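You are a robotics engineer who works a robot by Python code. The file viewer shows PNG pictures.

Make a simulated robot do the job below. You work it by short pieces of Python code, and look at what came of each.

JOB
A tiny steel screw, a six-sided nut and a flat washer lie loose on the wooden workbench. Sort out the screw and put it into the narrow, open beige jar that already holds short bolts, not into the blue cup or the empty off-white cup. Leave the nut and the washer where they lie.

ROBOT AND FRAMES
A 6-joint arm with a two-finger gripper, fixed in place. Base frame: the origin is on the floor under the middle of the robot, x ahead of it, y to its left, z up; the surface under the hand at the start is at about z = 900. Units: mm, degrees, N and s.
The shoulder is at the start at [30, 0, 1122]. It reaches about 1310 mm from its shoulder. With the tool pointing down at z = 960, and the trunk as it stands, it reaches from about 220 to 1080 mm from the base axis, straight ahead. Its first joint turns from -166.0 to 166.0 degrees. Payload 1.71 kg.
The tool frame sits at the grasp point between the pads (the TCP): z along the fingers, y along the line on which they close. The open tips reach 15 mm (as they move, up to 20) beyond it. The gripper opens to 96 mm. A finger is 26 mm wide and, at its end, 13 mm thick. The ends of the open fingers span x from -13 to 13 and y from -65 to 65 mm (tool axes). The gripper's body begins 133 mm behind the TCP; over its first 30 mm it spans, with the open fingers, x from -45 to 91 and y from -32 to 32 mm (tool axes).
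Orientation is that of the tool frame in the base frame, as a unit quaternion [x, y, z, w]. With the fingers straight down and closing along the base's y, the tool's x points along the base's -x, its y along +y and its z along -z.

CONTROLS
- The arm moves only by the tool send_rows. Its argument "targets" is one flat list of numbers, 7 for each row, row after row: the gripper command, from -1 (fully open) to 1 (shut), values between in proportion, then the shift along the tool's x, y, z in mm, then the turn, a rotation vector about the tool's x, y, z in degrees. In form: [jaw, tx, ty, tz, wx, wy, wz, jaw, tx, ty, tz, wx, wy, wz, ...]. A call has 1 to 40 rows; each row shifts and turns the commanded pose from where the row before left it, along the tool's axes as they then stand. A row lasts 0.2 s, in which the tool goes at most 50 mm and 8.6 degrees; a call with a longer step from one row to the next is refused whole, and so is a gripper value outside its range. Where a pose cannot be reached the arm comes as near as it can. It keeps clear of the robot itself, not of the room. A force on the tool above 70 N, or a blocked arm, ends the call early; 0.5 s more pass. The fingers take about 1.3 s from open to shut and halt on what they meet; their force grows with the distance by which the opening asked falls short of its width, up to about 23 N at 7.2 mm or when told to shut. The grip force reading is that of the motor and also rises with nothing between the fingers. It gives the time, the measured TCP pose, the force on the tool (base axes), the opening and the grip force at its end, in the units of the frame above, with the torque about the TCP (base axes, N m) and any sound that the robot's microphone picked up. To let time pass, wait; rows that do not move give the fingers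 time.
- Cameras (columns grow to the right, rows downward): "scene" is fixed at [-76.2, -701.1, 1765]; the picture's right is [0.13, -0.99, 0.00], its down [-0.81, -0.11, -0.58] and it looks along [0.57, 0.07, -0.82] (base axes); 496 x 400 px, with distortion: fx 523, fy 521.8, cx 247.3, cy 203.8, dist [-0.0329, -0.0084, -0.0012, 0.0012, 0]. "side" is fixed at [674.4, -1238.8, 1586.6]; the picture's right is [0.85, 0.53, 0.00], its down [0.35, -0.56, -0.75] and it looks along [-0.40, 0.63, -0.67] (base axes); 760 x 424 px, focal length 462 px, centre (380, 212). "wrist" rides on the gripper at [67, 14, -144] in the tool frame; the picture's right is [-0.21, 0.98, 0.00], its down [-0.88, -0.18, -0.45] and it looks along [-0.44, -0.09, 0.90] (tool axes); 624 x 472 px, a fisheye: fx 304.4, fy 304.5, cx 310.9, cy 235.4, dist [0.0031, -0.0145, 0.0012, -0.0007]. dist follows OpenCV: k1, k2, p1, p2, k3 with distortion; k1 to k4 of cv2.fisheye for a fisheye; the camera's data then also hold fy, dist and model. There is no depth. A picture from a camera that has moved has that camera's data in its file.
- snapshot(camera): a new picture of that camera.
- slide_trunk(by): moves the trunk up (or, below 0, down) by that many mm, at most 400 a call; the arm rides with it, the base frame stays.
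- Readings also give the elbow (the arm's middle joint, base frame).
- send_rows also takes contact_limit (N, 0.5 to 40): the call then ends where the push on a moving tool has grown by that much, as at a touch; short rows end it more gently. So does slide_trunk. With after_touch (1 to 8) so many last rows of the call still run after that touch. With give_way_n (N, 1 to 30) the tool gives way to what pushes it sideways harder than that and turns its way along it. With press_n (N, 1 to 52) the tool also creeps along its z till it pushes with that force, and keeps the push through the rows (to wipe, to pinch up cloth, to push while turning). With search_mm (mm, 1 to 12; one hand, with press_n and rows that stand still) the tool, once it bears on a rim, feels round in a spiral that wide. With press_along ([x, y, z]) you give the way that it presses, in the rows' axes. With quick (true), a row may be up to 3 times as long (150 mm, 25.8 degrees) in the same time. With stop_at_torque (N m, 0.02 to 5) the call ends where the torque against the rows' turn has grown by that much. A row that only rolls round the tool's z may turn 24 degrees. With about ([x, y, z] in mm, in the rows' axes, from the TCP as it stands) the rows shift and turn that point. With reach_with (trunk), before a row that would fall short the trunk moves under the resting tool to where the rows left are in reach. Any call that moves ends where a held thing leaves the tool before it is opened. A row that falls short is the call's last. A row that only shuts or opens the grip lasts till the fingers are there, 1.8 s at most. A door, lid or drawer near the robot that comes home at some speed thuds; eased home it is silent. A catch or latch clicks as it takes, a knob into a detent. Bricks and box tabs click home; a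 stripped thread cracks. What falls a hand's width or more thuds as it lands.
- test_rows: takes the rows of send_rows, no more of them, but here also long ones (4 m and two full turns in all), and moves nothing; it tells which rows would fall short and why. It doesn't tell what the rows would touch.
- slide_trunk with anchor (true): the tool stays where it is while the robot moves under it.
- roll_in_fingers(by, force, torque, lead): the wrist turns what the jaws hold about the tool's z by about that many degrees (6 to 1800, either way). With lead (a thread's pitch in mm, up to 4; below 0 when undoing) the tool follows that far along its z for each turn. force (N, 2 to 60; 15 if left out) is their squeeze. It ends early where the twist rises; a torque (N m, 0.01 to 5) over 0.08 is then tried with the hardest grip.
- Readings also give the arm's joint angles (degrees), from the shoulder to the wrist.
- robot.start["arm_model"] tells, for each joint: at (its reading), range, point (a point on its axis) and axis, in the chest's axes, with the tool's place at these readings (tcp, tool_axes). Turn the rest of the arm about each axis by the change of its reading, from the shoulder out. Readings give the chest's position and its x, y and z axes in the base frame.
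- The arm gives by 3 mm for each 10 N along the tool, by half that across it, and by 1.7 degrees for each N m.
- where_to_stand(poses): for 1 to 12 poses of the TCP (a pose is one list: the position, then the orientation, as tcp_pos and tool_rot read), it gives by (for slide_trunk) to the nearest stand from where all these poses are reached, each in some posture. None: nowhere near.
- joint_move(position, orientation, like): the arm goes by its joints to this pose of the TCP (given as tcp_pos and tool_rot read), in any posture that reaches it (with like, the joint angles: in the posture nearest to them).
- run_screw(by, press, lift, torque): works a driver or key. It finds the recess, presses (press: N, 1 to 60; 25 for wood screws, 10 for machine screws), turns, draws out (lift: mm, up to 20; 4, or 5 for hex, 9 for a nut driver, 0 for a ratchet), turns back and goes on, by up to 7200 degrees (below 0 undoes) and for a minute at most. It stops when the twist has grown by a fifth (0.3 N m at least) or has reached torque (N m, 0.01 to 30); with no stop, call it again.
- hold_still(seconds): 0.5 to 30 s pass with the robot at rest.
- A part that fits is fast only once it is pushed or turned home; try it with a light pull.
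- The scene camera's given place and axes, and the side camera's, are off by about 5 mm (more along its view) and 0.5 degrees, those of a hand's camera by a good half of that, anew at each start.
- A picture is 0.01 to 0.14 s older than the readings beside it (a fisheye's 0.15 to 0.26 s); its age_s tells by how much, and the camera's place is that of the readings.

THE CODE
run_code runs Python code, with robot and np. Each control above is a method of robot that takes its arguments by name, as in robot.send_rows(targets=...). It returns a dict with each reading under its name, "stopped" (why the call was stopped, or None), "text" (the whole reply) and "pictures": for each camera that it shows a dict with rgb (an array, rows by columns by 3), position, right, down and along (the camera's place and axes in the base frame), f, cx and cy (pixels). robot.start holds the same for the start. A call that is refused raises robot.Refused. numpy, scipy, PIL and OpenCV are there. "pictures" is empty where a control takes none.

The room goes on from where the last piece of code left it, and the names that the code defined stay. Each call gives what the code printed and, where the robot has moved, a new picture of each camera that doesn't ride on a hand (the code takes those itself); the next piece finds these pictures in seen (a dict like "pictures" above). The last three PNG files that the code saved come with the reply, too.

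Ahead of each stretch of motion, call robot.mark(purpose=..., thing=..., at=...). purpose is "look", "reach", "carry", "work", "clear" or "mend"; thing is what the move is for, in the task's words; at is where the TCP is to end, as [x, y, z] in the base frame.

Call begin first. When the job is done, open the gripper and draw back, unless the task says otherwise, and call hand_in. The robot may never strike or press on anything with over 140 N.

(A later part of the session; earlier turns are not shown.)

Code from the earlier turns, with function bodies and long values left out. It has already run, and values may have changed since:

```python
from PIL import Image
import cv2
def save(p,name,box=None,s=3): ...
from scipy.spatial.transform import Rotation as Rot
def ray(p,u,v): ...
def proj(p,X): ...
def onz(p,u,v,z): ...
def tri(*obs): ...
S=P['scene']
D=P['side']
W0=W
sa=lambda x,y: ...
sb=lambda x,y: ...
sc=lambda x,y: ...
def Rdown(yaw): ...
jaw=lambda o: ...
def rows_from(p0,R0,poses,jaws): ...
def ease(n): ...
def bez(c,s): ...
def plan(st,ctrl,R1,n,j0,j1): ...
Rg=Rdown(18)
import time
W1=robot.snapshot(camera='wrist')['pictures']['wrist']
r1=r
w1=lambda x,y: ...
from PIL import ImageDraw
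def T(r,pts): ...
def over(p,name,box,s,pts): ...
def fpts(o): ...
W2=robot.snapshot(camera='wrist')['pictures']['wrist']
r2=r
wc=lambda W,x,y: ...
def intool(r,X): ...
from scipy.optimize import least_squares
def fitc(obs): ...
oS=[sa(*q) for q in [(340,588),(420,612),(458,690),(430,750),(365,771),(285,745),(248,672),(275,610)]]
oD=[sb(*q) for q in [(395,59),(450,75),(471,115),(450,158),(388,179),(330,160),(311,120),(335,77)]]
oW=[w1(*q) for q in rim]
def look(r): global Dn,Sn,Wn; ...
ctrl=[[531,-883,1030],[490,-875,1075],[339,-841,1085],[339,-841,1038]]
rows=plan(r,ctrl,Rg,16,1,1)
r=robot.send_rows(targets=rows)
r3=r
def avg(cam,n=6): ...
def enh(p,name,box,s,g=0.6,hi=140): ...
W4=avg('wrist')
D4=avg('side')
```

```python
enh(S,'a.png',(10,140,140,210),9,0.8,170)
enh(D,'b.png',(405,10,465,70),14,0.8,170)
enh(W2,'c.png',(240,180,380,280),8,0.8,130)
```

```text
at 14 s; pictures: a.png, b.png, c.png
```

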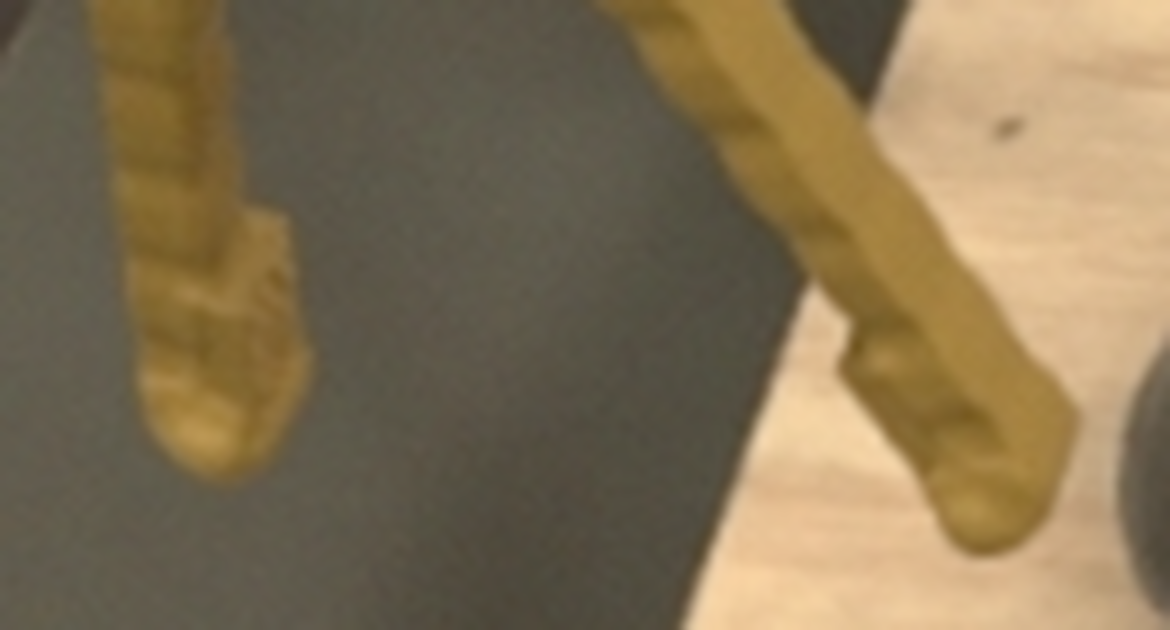

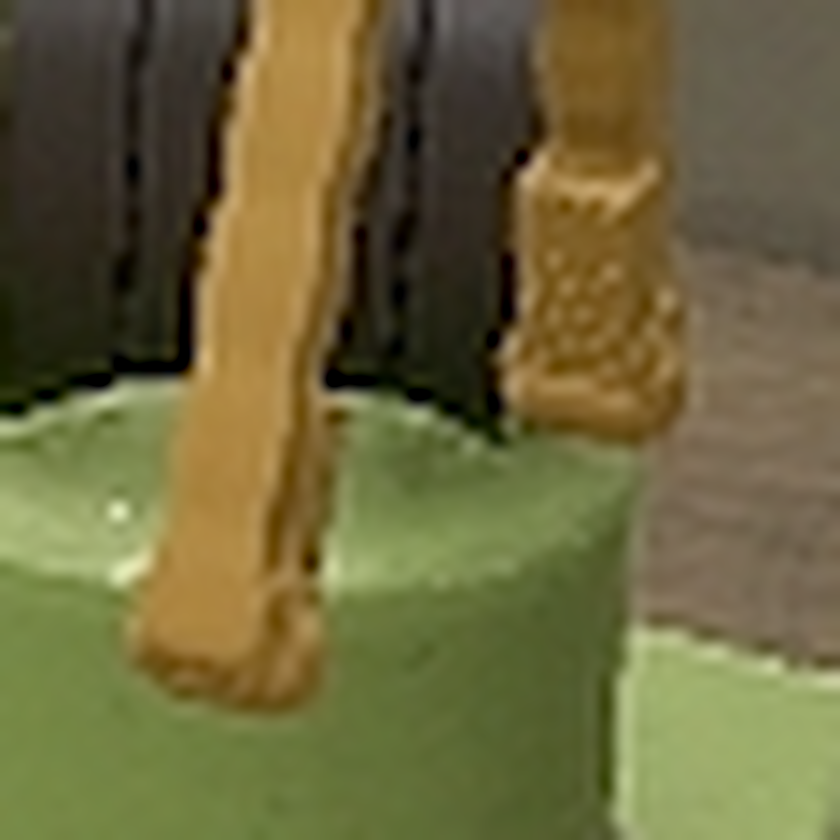

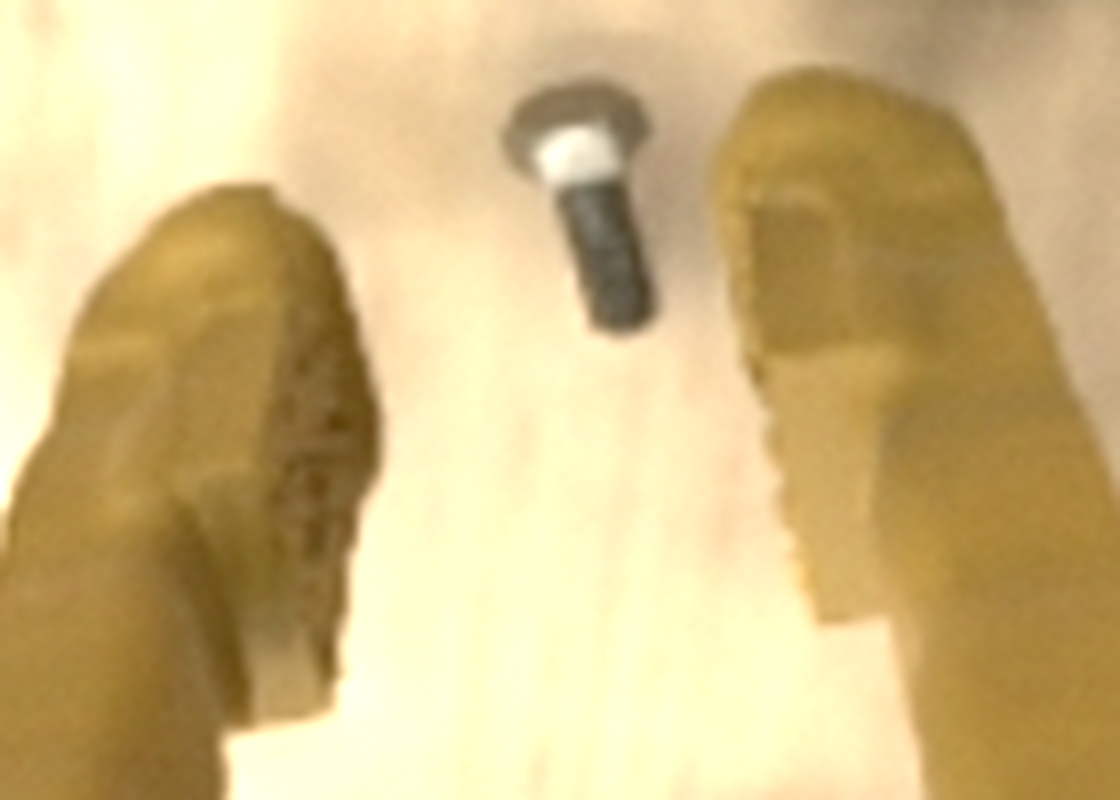

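```python
def corr(W,r,d=(-2,3,0)):
    q=dict(W);q['position']=np.array(W['position'])+Rot.from_quat(r['tool_rot']).apply(d);return q
def capsule_overlay(W,r,name,box,s,extra=None):
    im=Image.fromarray(W['rgb']).crop(box); im=im.resize((im.width*s,im.height*s),Image.BICUBIC);d=ImageDraw.Draw(im)
    rng=np.random.default_rng(0);u=rng.normal(size=(3000,3));u/=np.linalg.norm(u,axis=1)[:,None]
    for sg in(-1,1):
        pts=u*6.5+np.c_[6.5*np.sign(u[:,0]),np.full(len(u),sg*(r['opening']/2+6.5)),np.full(len(u),13.3)]
        uv=(proj(W,T(r,pts))+.5-box[:2])*s;h=cv2.convexHull(uv.astype(np.float32))[:,0]
        d.line([tuple(x) for x in h]+[tuple(h[0])],fill=(0,255,255))
    if extra is not None:
        for x,y in (proj(W,extra)+.5-box[:2])*s: d.ellipse([x-3,y-3,x+3,y+3],fill=(255,0,0))
    im.save(name)
C4=corr(W4,r3)
capsule_overlay(C4,r3,'a.png',(260,155,370,280),8)
capsule_overlay(corr(W2,r2),r2,'b.png',(230,160,390,290),7)
w4=lambda x,y:(C4,260+x/9-.5,155+y/9-.5)
h=onz(*w4(722,157),905);t=onz(*w4(870,134),903);m=onz(*w4(760,152),904.5)
print(h,t,np.degrees(np.arctan2(*(t-h)[1::-1])),np.degrees(np.arctan2(*(t-m)[1::-1])))
d4=lambda x,y:(D4,335+x/9-.5,230+y/9-.5)
h2=onz(*d4(420,1012),905);t2=onz(*d4(505,1040),903);print(h2,t2,np.degrees(np.arctan2(*(t2-h2)[1::-1])))
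o4=[(C4,170+x/4-.5,80+y/4-.5) for x,y in [(165,116),(260,148),(322,220),(342,290),(318,385),(255,450),(170,472),(80,440),(15,360),(0,280),(25,195),(85,137)]]
for z in (997,1000,1003):
    Q=np.array([onz(*o,z)[:2] for o in o4]);s=least_squares(lambda x:np.linalg.norm(Q-x[:2],axis=1)-x[2],[340,-840,33]);print(z,s.x.round(1),np.abs(s.fun).max())
C1=corr(W1,r1)
print(fitc(o4+[(C1,)+o[1:] for o in oW]),fitc(o4+oD+oS))
```

```text
[ 443.23792784 -866.29942632  905.        ] [ 460.10693796 -861.93518778  903.        ] 14.505144199904908 15.01733308429716
[ 444.92131071 -868.77296537  905.        ] [ 460.86569743 -864.32661448  903.        ] 15.581990698896504
997 [ 337.2 -838.5   33.4] 0.33771788521235635
1000 [ 338.1 -837.8   32.9] 0.33293859403691073
1003 [ 339.1 -837.2   32.5] 0.32815930639503677
(array([ 338.1, -838.7, 1000.1,   33. ]), np.float64(1.7)) (array([ 340.3, -839.9, 1001.4,   33.4]), np.float64(4.7))
at 14 s; pictures: a.png, b.png
```

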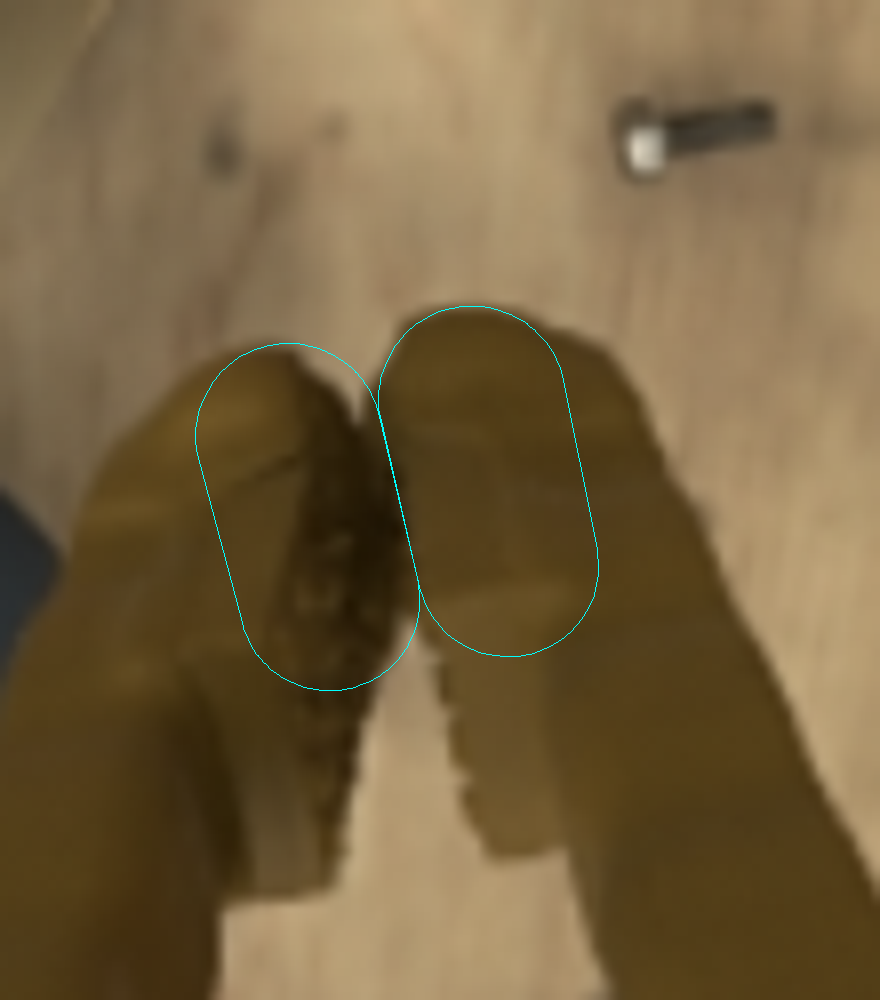

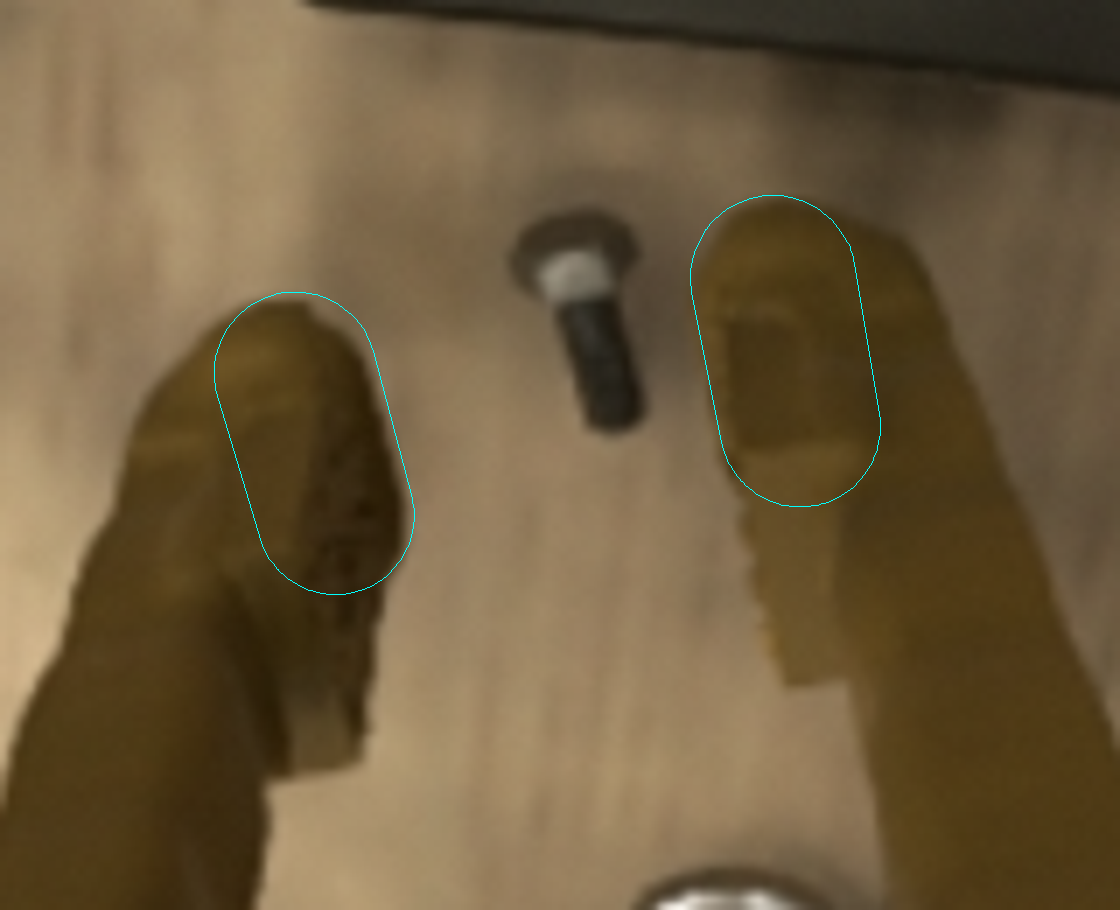

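```python
Rh=Rdown(105)
robot.mark(purpose='mend',thing='tiny steel screw',at=[444,-866,930])
rows=plan(r,[[444,-866,1030],[444,-866,980],[444,-866,930]],Rh,16,jaw(22),jaw(22))
r=robot.send_rows(targets=rows);print(r['text'])
time.sleep(0.4);look(r);r5=r;W5=avg('wrist',3);C5=corr(W5,r,(-2,3.5,0))
dz=r['tcp_pos'][2]-905
capsule_overlay(C5,r,'a.png',(230,160,390,290),7,T(r,[[0,0,dz],[-18,0,dz+2]]))
save(W5,'c.png',None,1.5)
```

```text
time: 17.2
tcp_pos: [443.5, -866.9, 929.5]
tool_rot: [-0.129, 0.992, 0.0, 0.001]
force: [0.2, 0.3, 0.2]
ft_torque: [-0.04, 0.02, -0.01]
opening: 21.9
finger_force: 0.1
joint angles: [65.4, 59.6, 0.0, 113.8, 0.8, 89.6, -80.2]
elbow: [212.7, -389.6, 1375.1]
joints allow a turn about the tool's z of: [250.0, -90.0]
trunk travel left (down, up): [-289.0, 101.0]
chest position: [17.6, -0.3, 1122.2]
chest axes: [[0.9999, 0.0, -0.0156], [0.0, 1.0, 0.0001], [0.0156, -0.0001, 0.9999]]
at 17 s; pictures: scene, side, b.png, a.png, c.png
```

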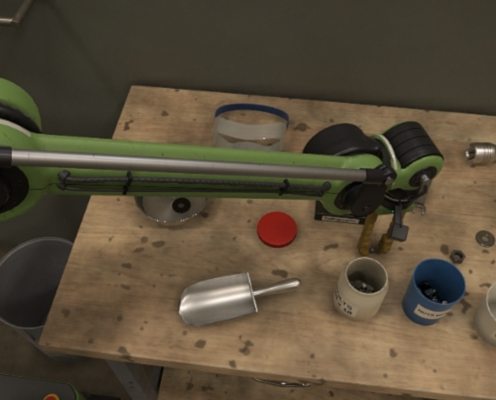

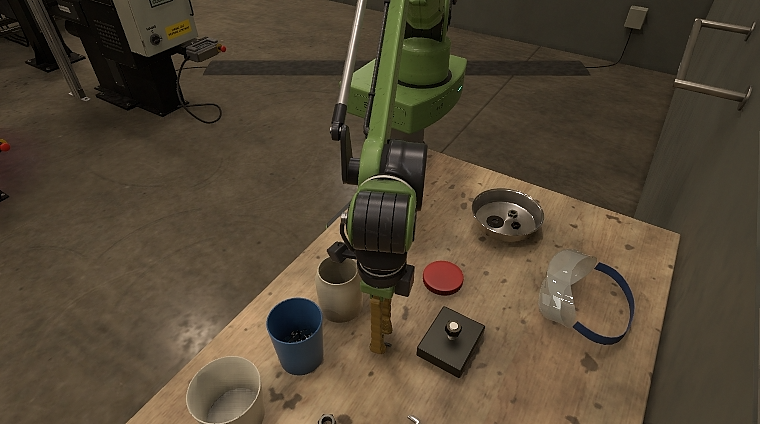

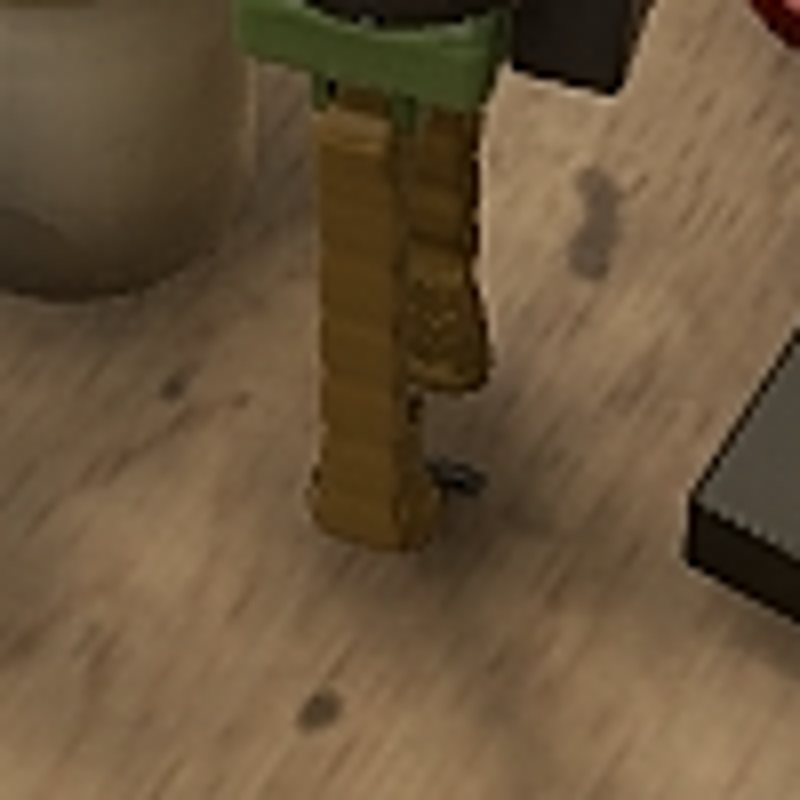

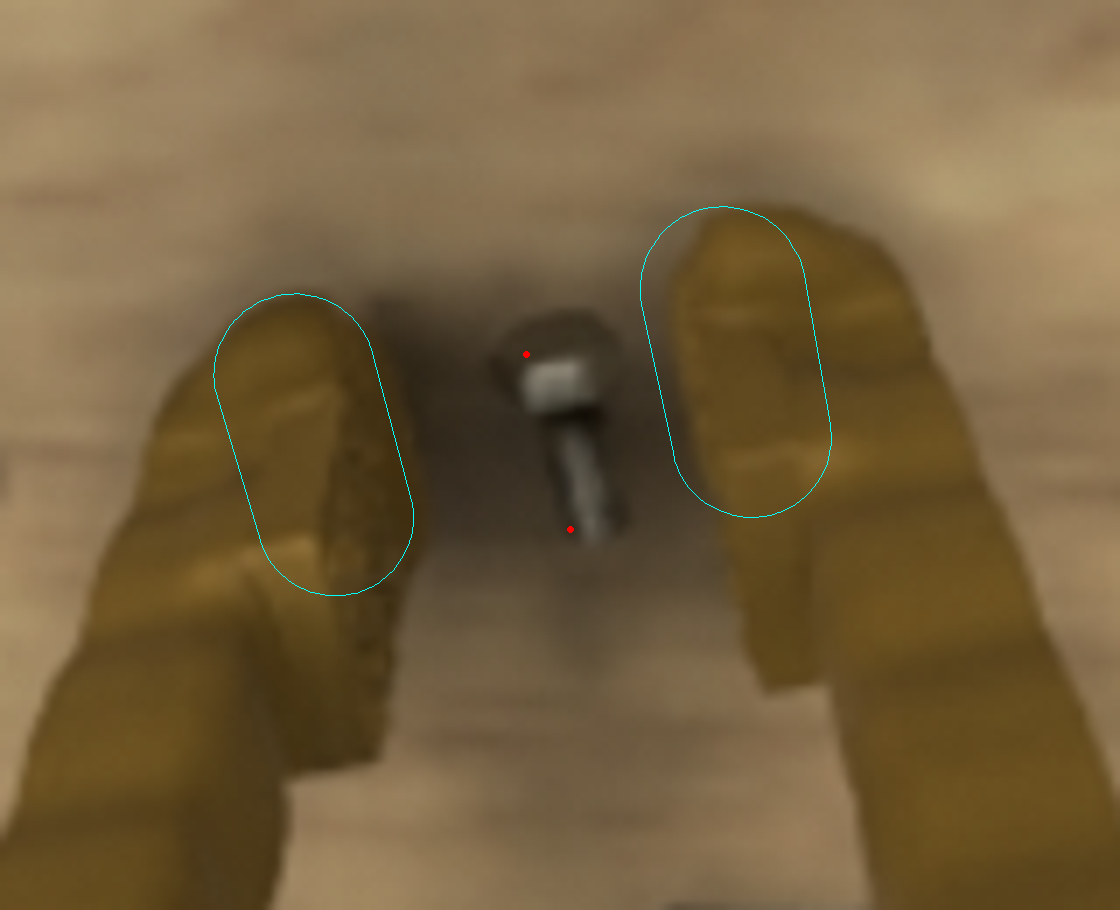

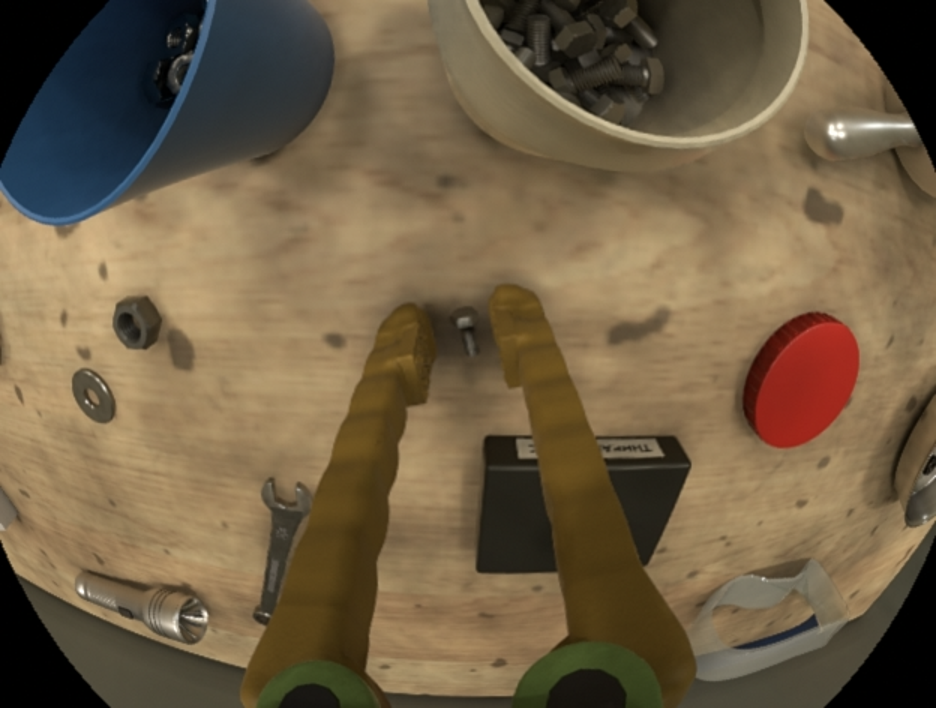

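```python
print(intool(r5,W5['position']),intool(r3,W4['position']),intool(r2,W2['position']))
j=jaw(22)
robot.mark(purpose='mend',thing='tiny steel screw',at=[444,-866,919.5])
rows=[j,-0.3,0.2,2.5,0,0,0]*2+[j,0,0,1.0,0,0,0]*10+[j,0,0,1.2,0,0,0]+[j,0,0,0,0,0,0]*2
r=robot.send_rows(targets=rows,contact_limit=3,after_touch=3);print(r['text'])
time.sleep(0.3);look(r)
```

```text
[  66.3   14.  -144.6] [  67.7   11.7 -145.2] [  66.6   12.4 -144.1]
time: 20.4
tcp_pos: [443.7, -865.1, 919.9]
tool_rot: [-0.129, 0.992, 0.0, 0.0]
force: [-0.3, 0.6, 1.6]
mean force: [-0.58, 0.55, 1.9]
ft_torque: [-0.02, -0.02, 0.03]
opening: 21.9
finger_force: 0.0
joint angles: [65.4, 60.1, 0.0, 114.6, 0.8, 89.6, -80.2]
elbow: [210.8, -393.9, 1373.6]
joints allow a turn about the tool's z of: [250.0, -90.0]
a touch in row 10; it went on from row 13
trunk travel left (down, up): [-289.0, 101.0]
chest position: [17.6, -0.2, 1122.2]
chest axes: [[0.9999, 0.0, -0.0156], [0.0, 1.0, 0.0], [0.0156, 0.0, 0.9999]]
at 20 s; pictures: scene, side, a.png, b.png, c.png
```

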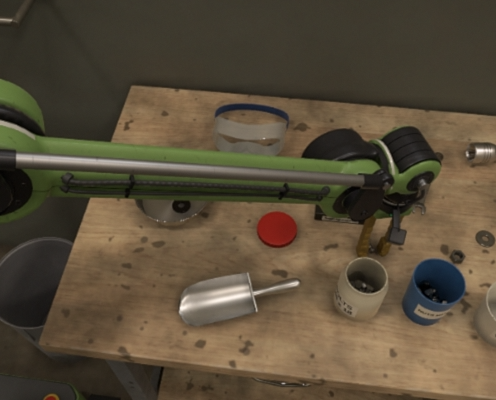

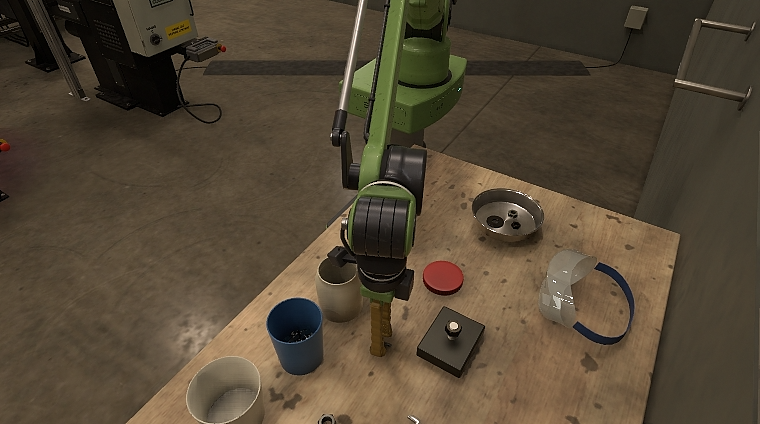

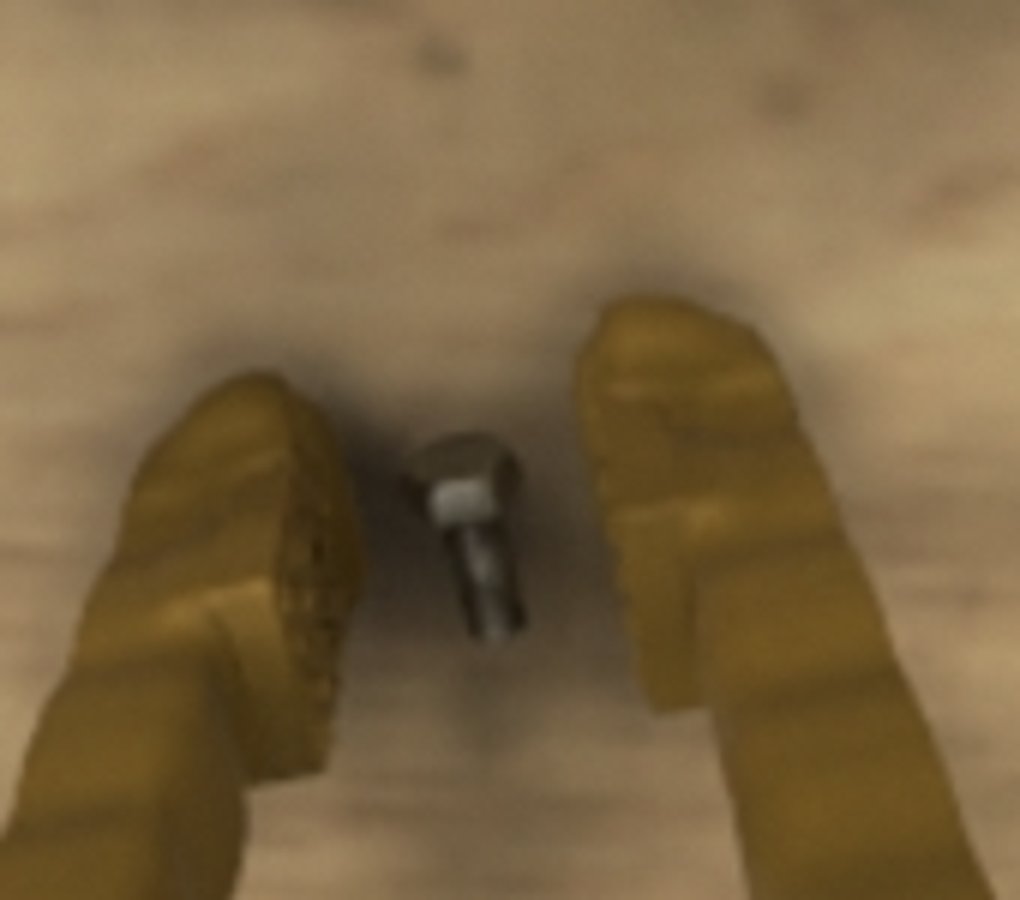

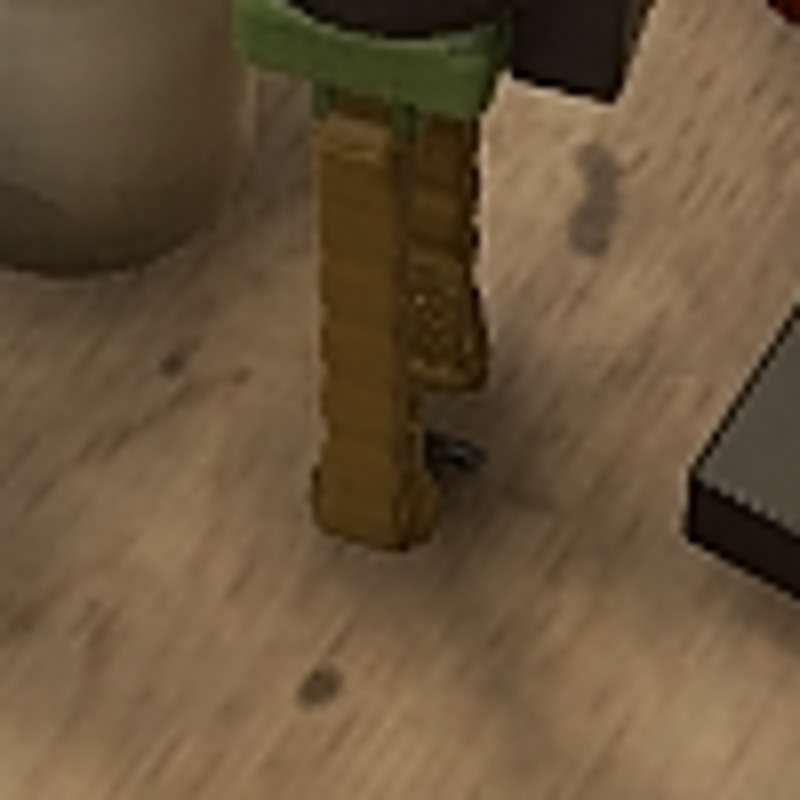

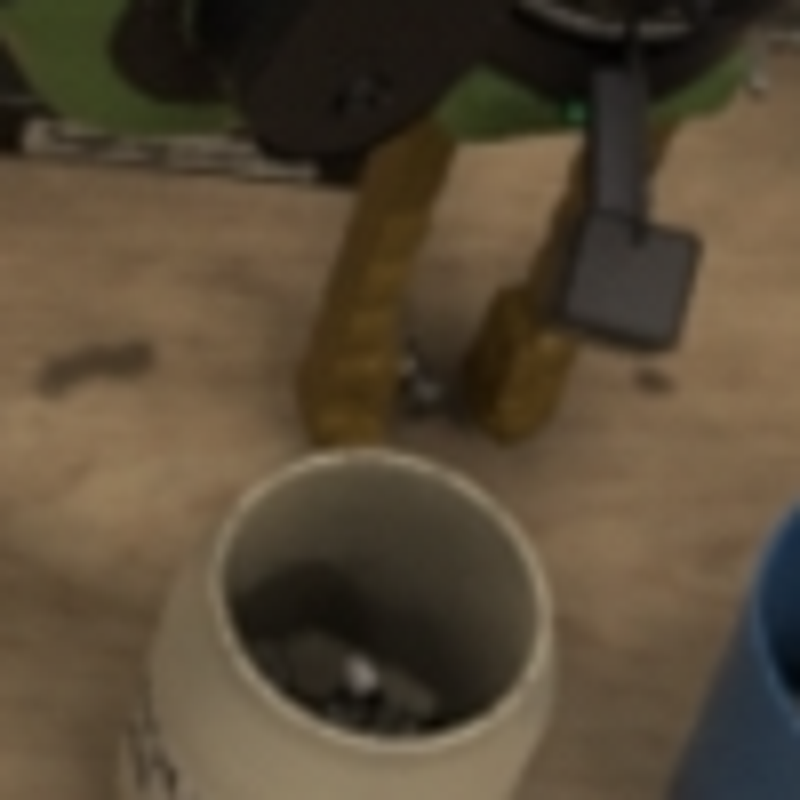

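```python
W6=Wn
robot.mark(purpose='mend',thing='tiny steel screw',at=[444,-865,919.5])
jg=jaw(8.2)
r=robot.send_rows(targets=[jg,0,0,0.8,0,0,0]+[jg,0,0,0,0,0,0]*3);print(r['text'])
time.sleep(0.3);look(r);W7=Wn;r7=r
```

```text
time: 22.0
tcp_pos: [444.8, -865.1, 920.3]
tool_rot: [-0.129, 0.992, 0.001, 0.001]
force: [-0.1, -0.1, 4.8]
mean force: [-0.55, 0.21, 4.8]
ft_torque: [0.03, 0.03, 0.04]
opening: 9.8
finger_force: 12.5
joint angles: [65.4, 60.2, 0.0, 114.6, 0.9, 89.6, -80.2]
elbow: [210.8, -393.9, 1373.6]
joints allow a turn about the tool's z of: [250.0, -90.0]
trunk travel left (down, up): [-289.0, 101.0]
chest position: [17.5, -0.1, 1122.2]
chest axes: [[0.9999, 0.0, -0.0155], [0.0, 1.0, -0.0001], [0.0155, 0.0001, 0.9999]]
at 22 s; pictures: scene, side, a.png, b.png, c.png
```

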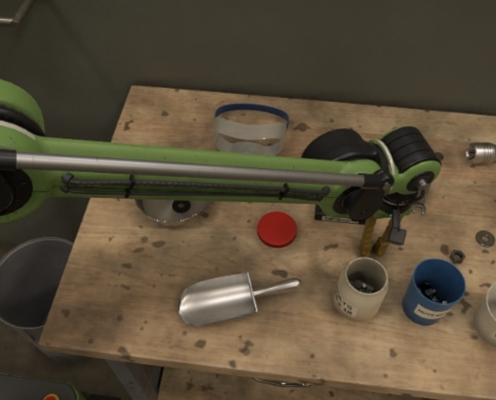

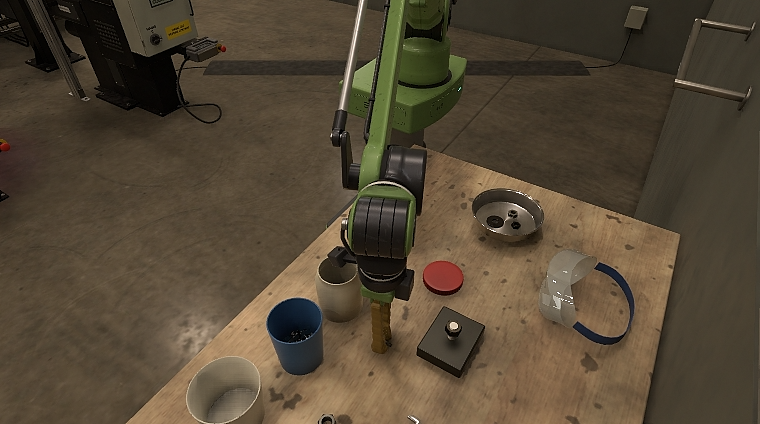

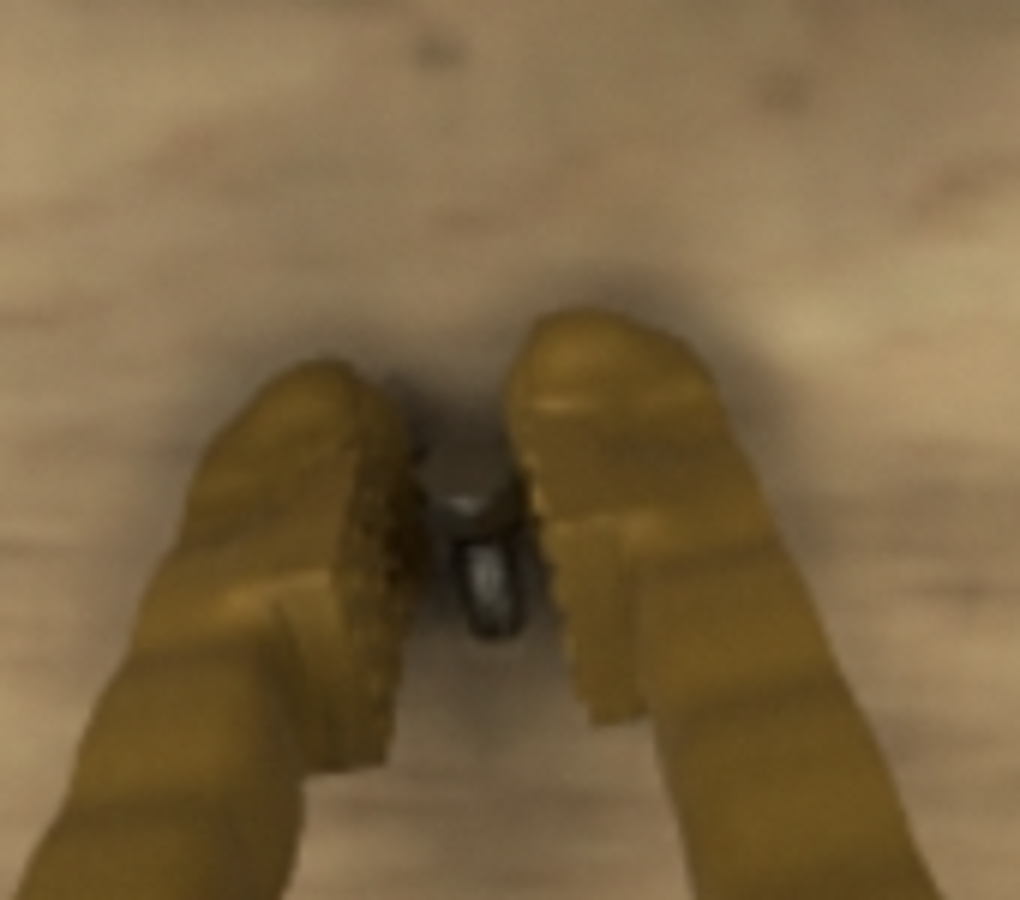

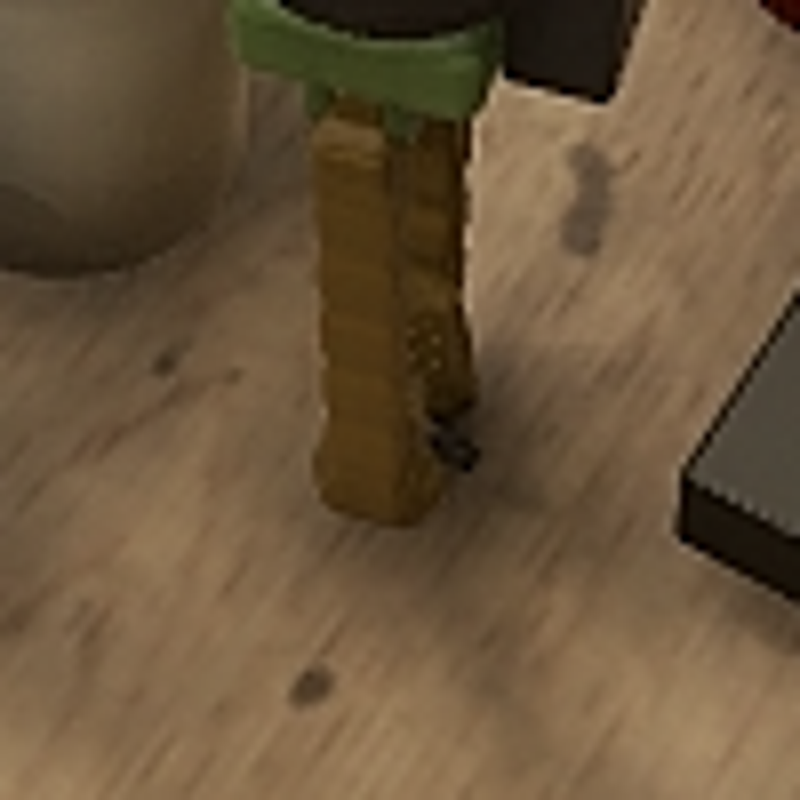

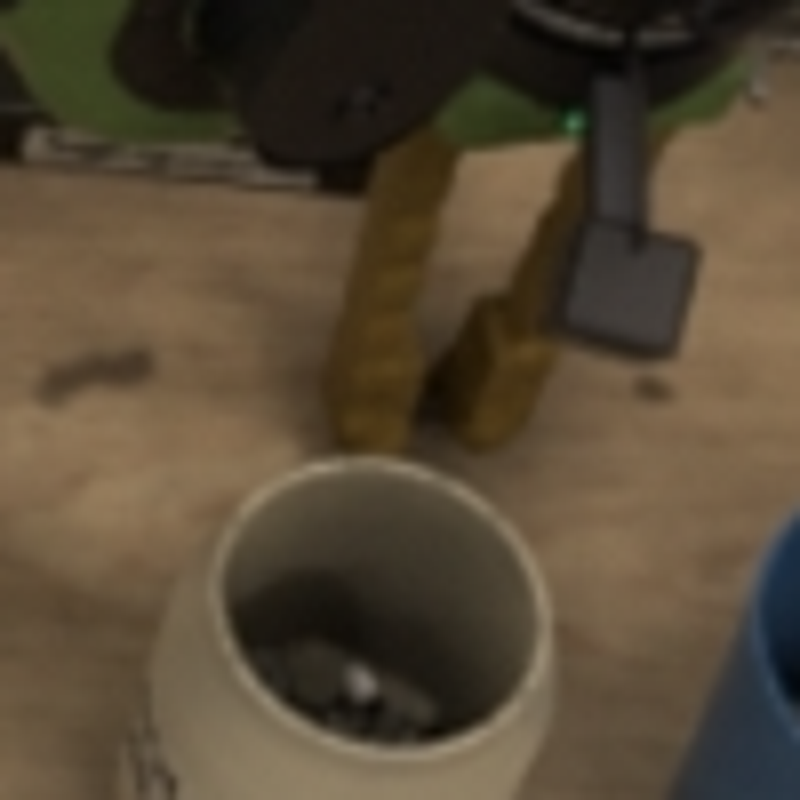

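```python
W7=avg('wrist',8)
enh(W7,'a.png',(280,195,340,255),14,0.7,110)
enh(W6,'b.png',(280,195,340,255),14,0.7,110)
D7=avg('side',8);enh(D7,'c.png',(365,320,405,360),18,0.7,130)
print(robot.snapshot(camera='wrist')['text'])
```

```text
taken
at 22 s; pictures: a.png, b.png, c.png
```

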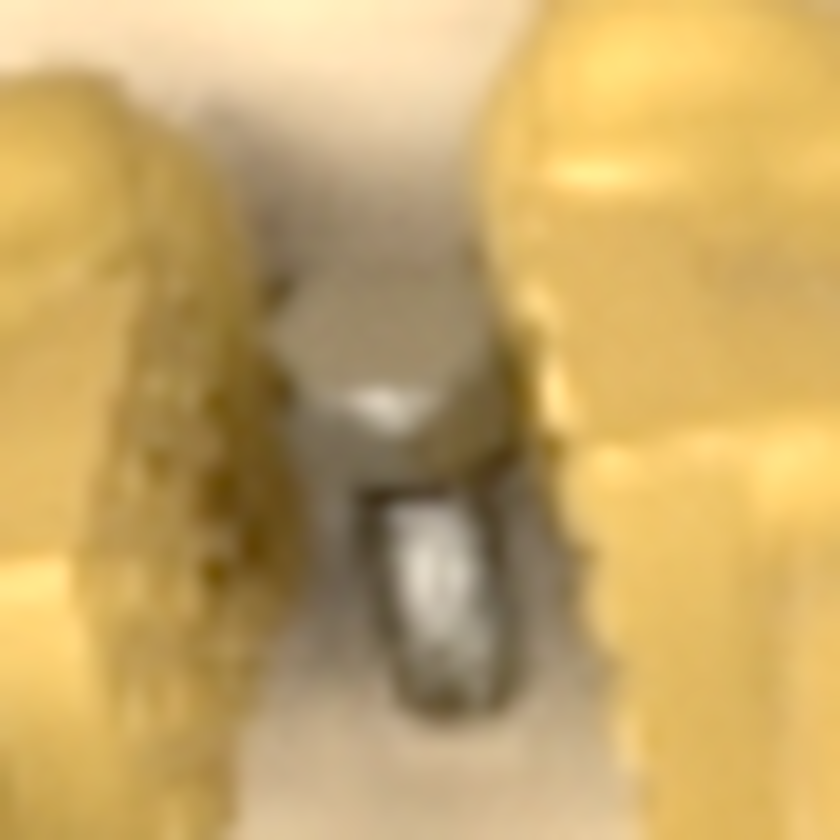

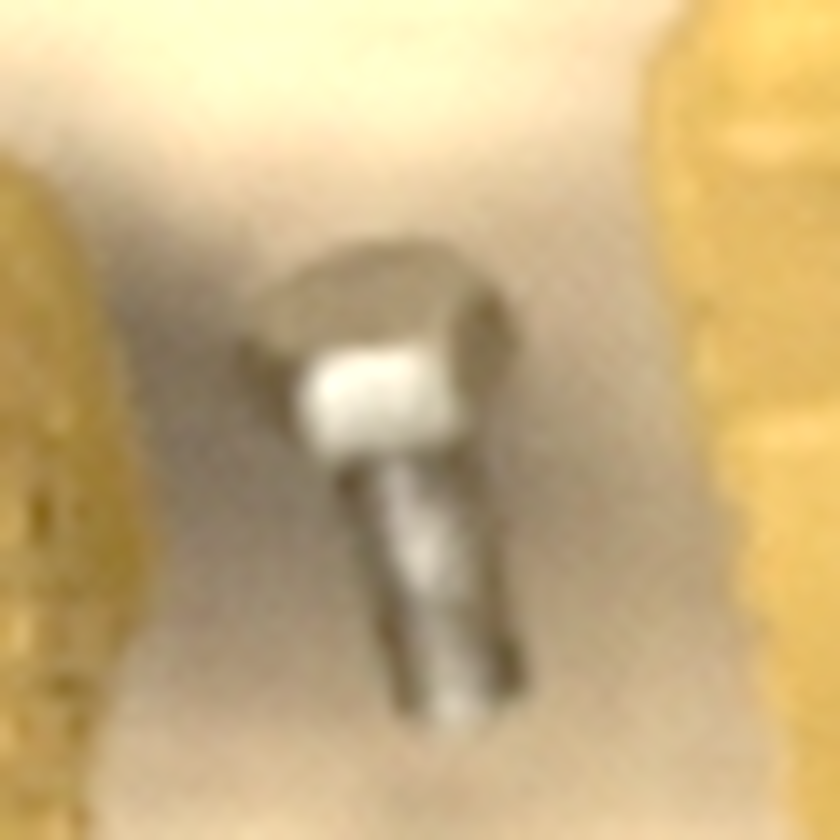

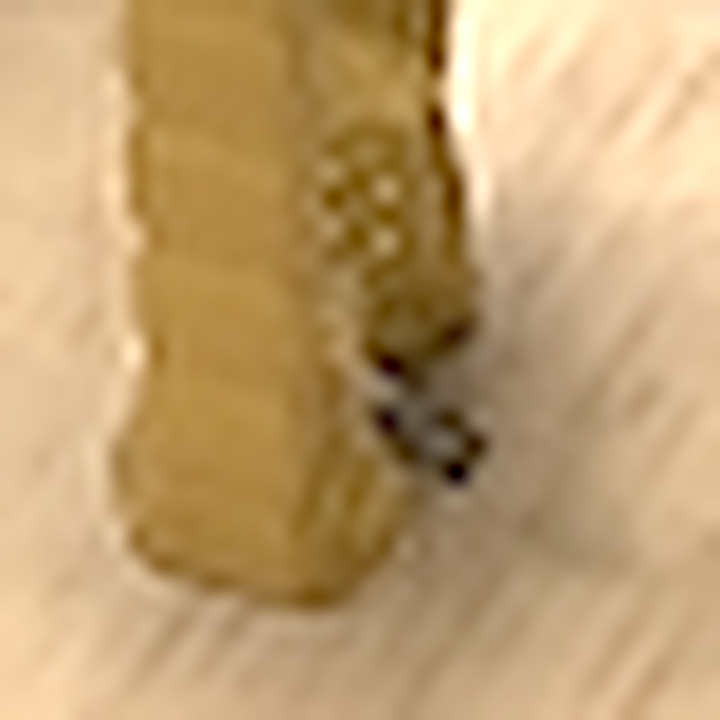

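```python
J=[338.5,-839]
robot.mark(purpose='carry',thing='tiny steel screw',at=[*J,1020])
ctrl=[[444.8,-865,1010],[430,-861,1075],[*J,1068],[*J,1050],[*J,1021.5]]
pp=np.array([bez([r['tcp_pos']]+ctrl,s) for s in ease(15)])
dd=np.linalg.norm(pp[:,:2]-J,axis=1);print(np.c_[pp,dd].round())
assert all(z>1032 for z,d in zip(pp[:,2],dd) if 4<d<62)
rows=plan(r,ctrl,Rh,15,jg,jg)
r=robot.send_rows(targets=rows);print(r['text'])
time.sleep(0.4);look(r);save(Wn,'a.png',(190,100,430,330),4);W8=Wn;r8=r
```

```text
[[ 4.450e+02 -8.650e+02  9.260e+02  1.090e+02]
 [ 4.440e+02 -8.650e+02  9.410e+02  1.090e+02]
 [ 4.430e+02 -8.640e+02  9.640e+02  1.070e+02]
 [ 4.380e+02 -8.630e+02  9.890e+02  1.020e+02]
 [ 4.290e+02 -8.610e+02  1.014e+03  9.300e+01]
 [ 4.140e+02 -8.570e+02  1.034e+03  7.800e+01]
 [ 3.970e+02 -8.530e+02  1.048e+03  6.000e+01]
 [ 3.780e+02 -8.480e+02  1.055e+03  4.000e+01]
 [ 3.610e+02 -8.440e+02  1.055e+03  2.300e+01]
 [ 3.490e+02 -8.420e+02  1.050e+03  1.100e+01]
 [ 3.420e+02 -8.400e+02  1.043e+03  4.000e+00]
 [ 3.390e+02 -8.390e+02  1.035e+03  1.000e+00]
 [ 3.390e+02 -8.390e+02  1.028e+03  0.000e+00]
 [ 3.390e+02 -8.390e+02  1.023e+03  0.000e+00]
 [ 3.380e+02 -8.390e+02  1.022e+03  0.000e+00]]
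time: 25.5
tcp_pos: [338.9, -840.0, 1018.2]
tool_rot: [-0.129, 0.992, 0.001, 0.001]
force: [-0.3, -0.4, -0.4]
ft_torque: [0.02, -0.02, 0.0]
opening: 9.8
finger_force: 12.5
joint angles: [71.1, 47.2, 0.0, 113.8, 0.9, 89.7, -85.9]
elbow: [151.1, -347.9, 1460.8]
joints allow a turn about the tool's z of: [250.0, -80.0]
trunk travel left (down, up): [-289.0, 101.0]
chest position: [17.6, -0.3, 1122.2]
chest axes: [[0.9999, 0.0, -0.0156], [0.0, 1.0, 0.0001], [0.0156, -0.0001, 0.9999]]
at 25 s; pictures: scene, side, b.png, c.png, a.png
```

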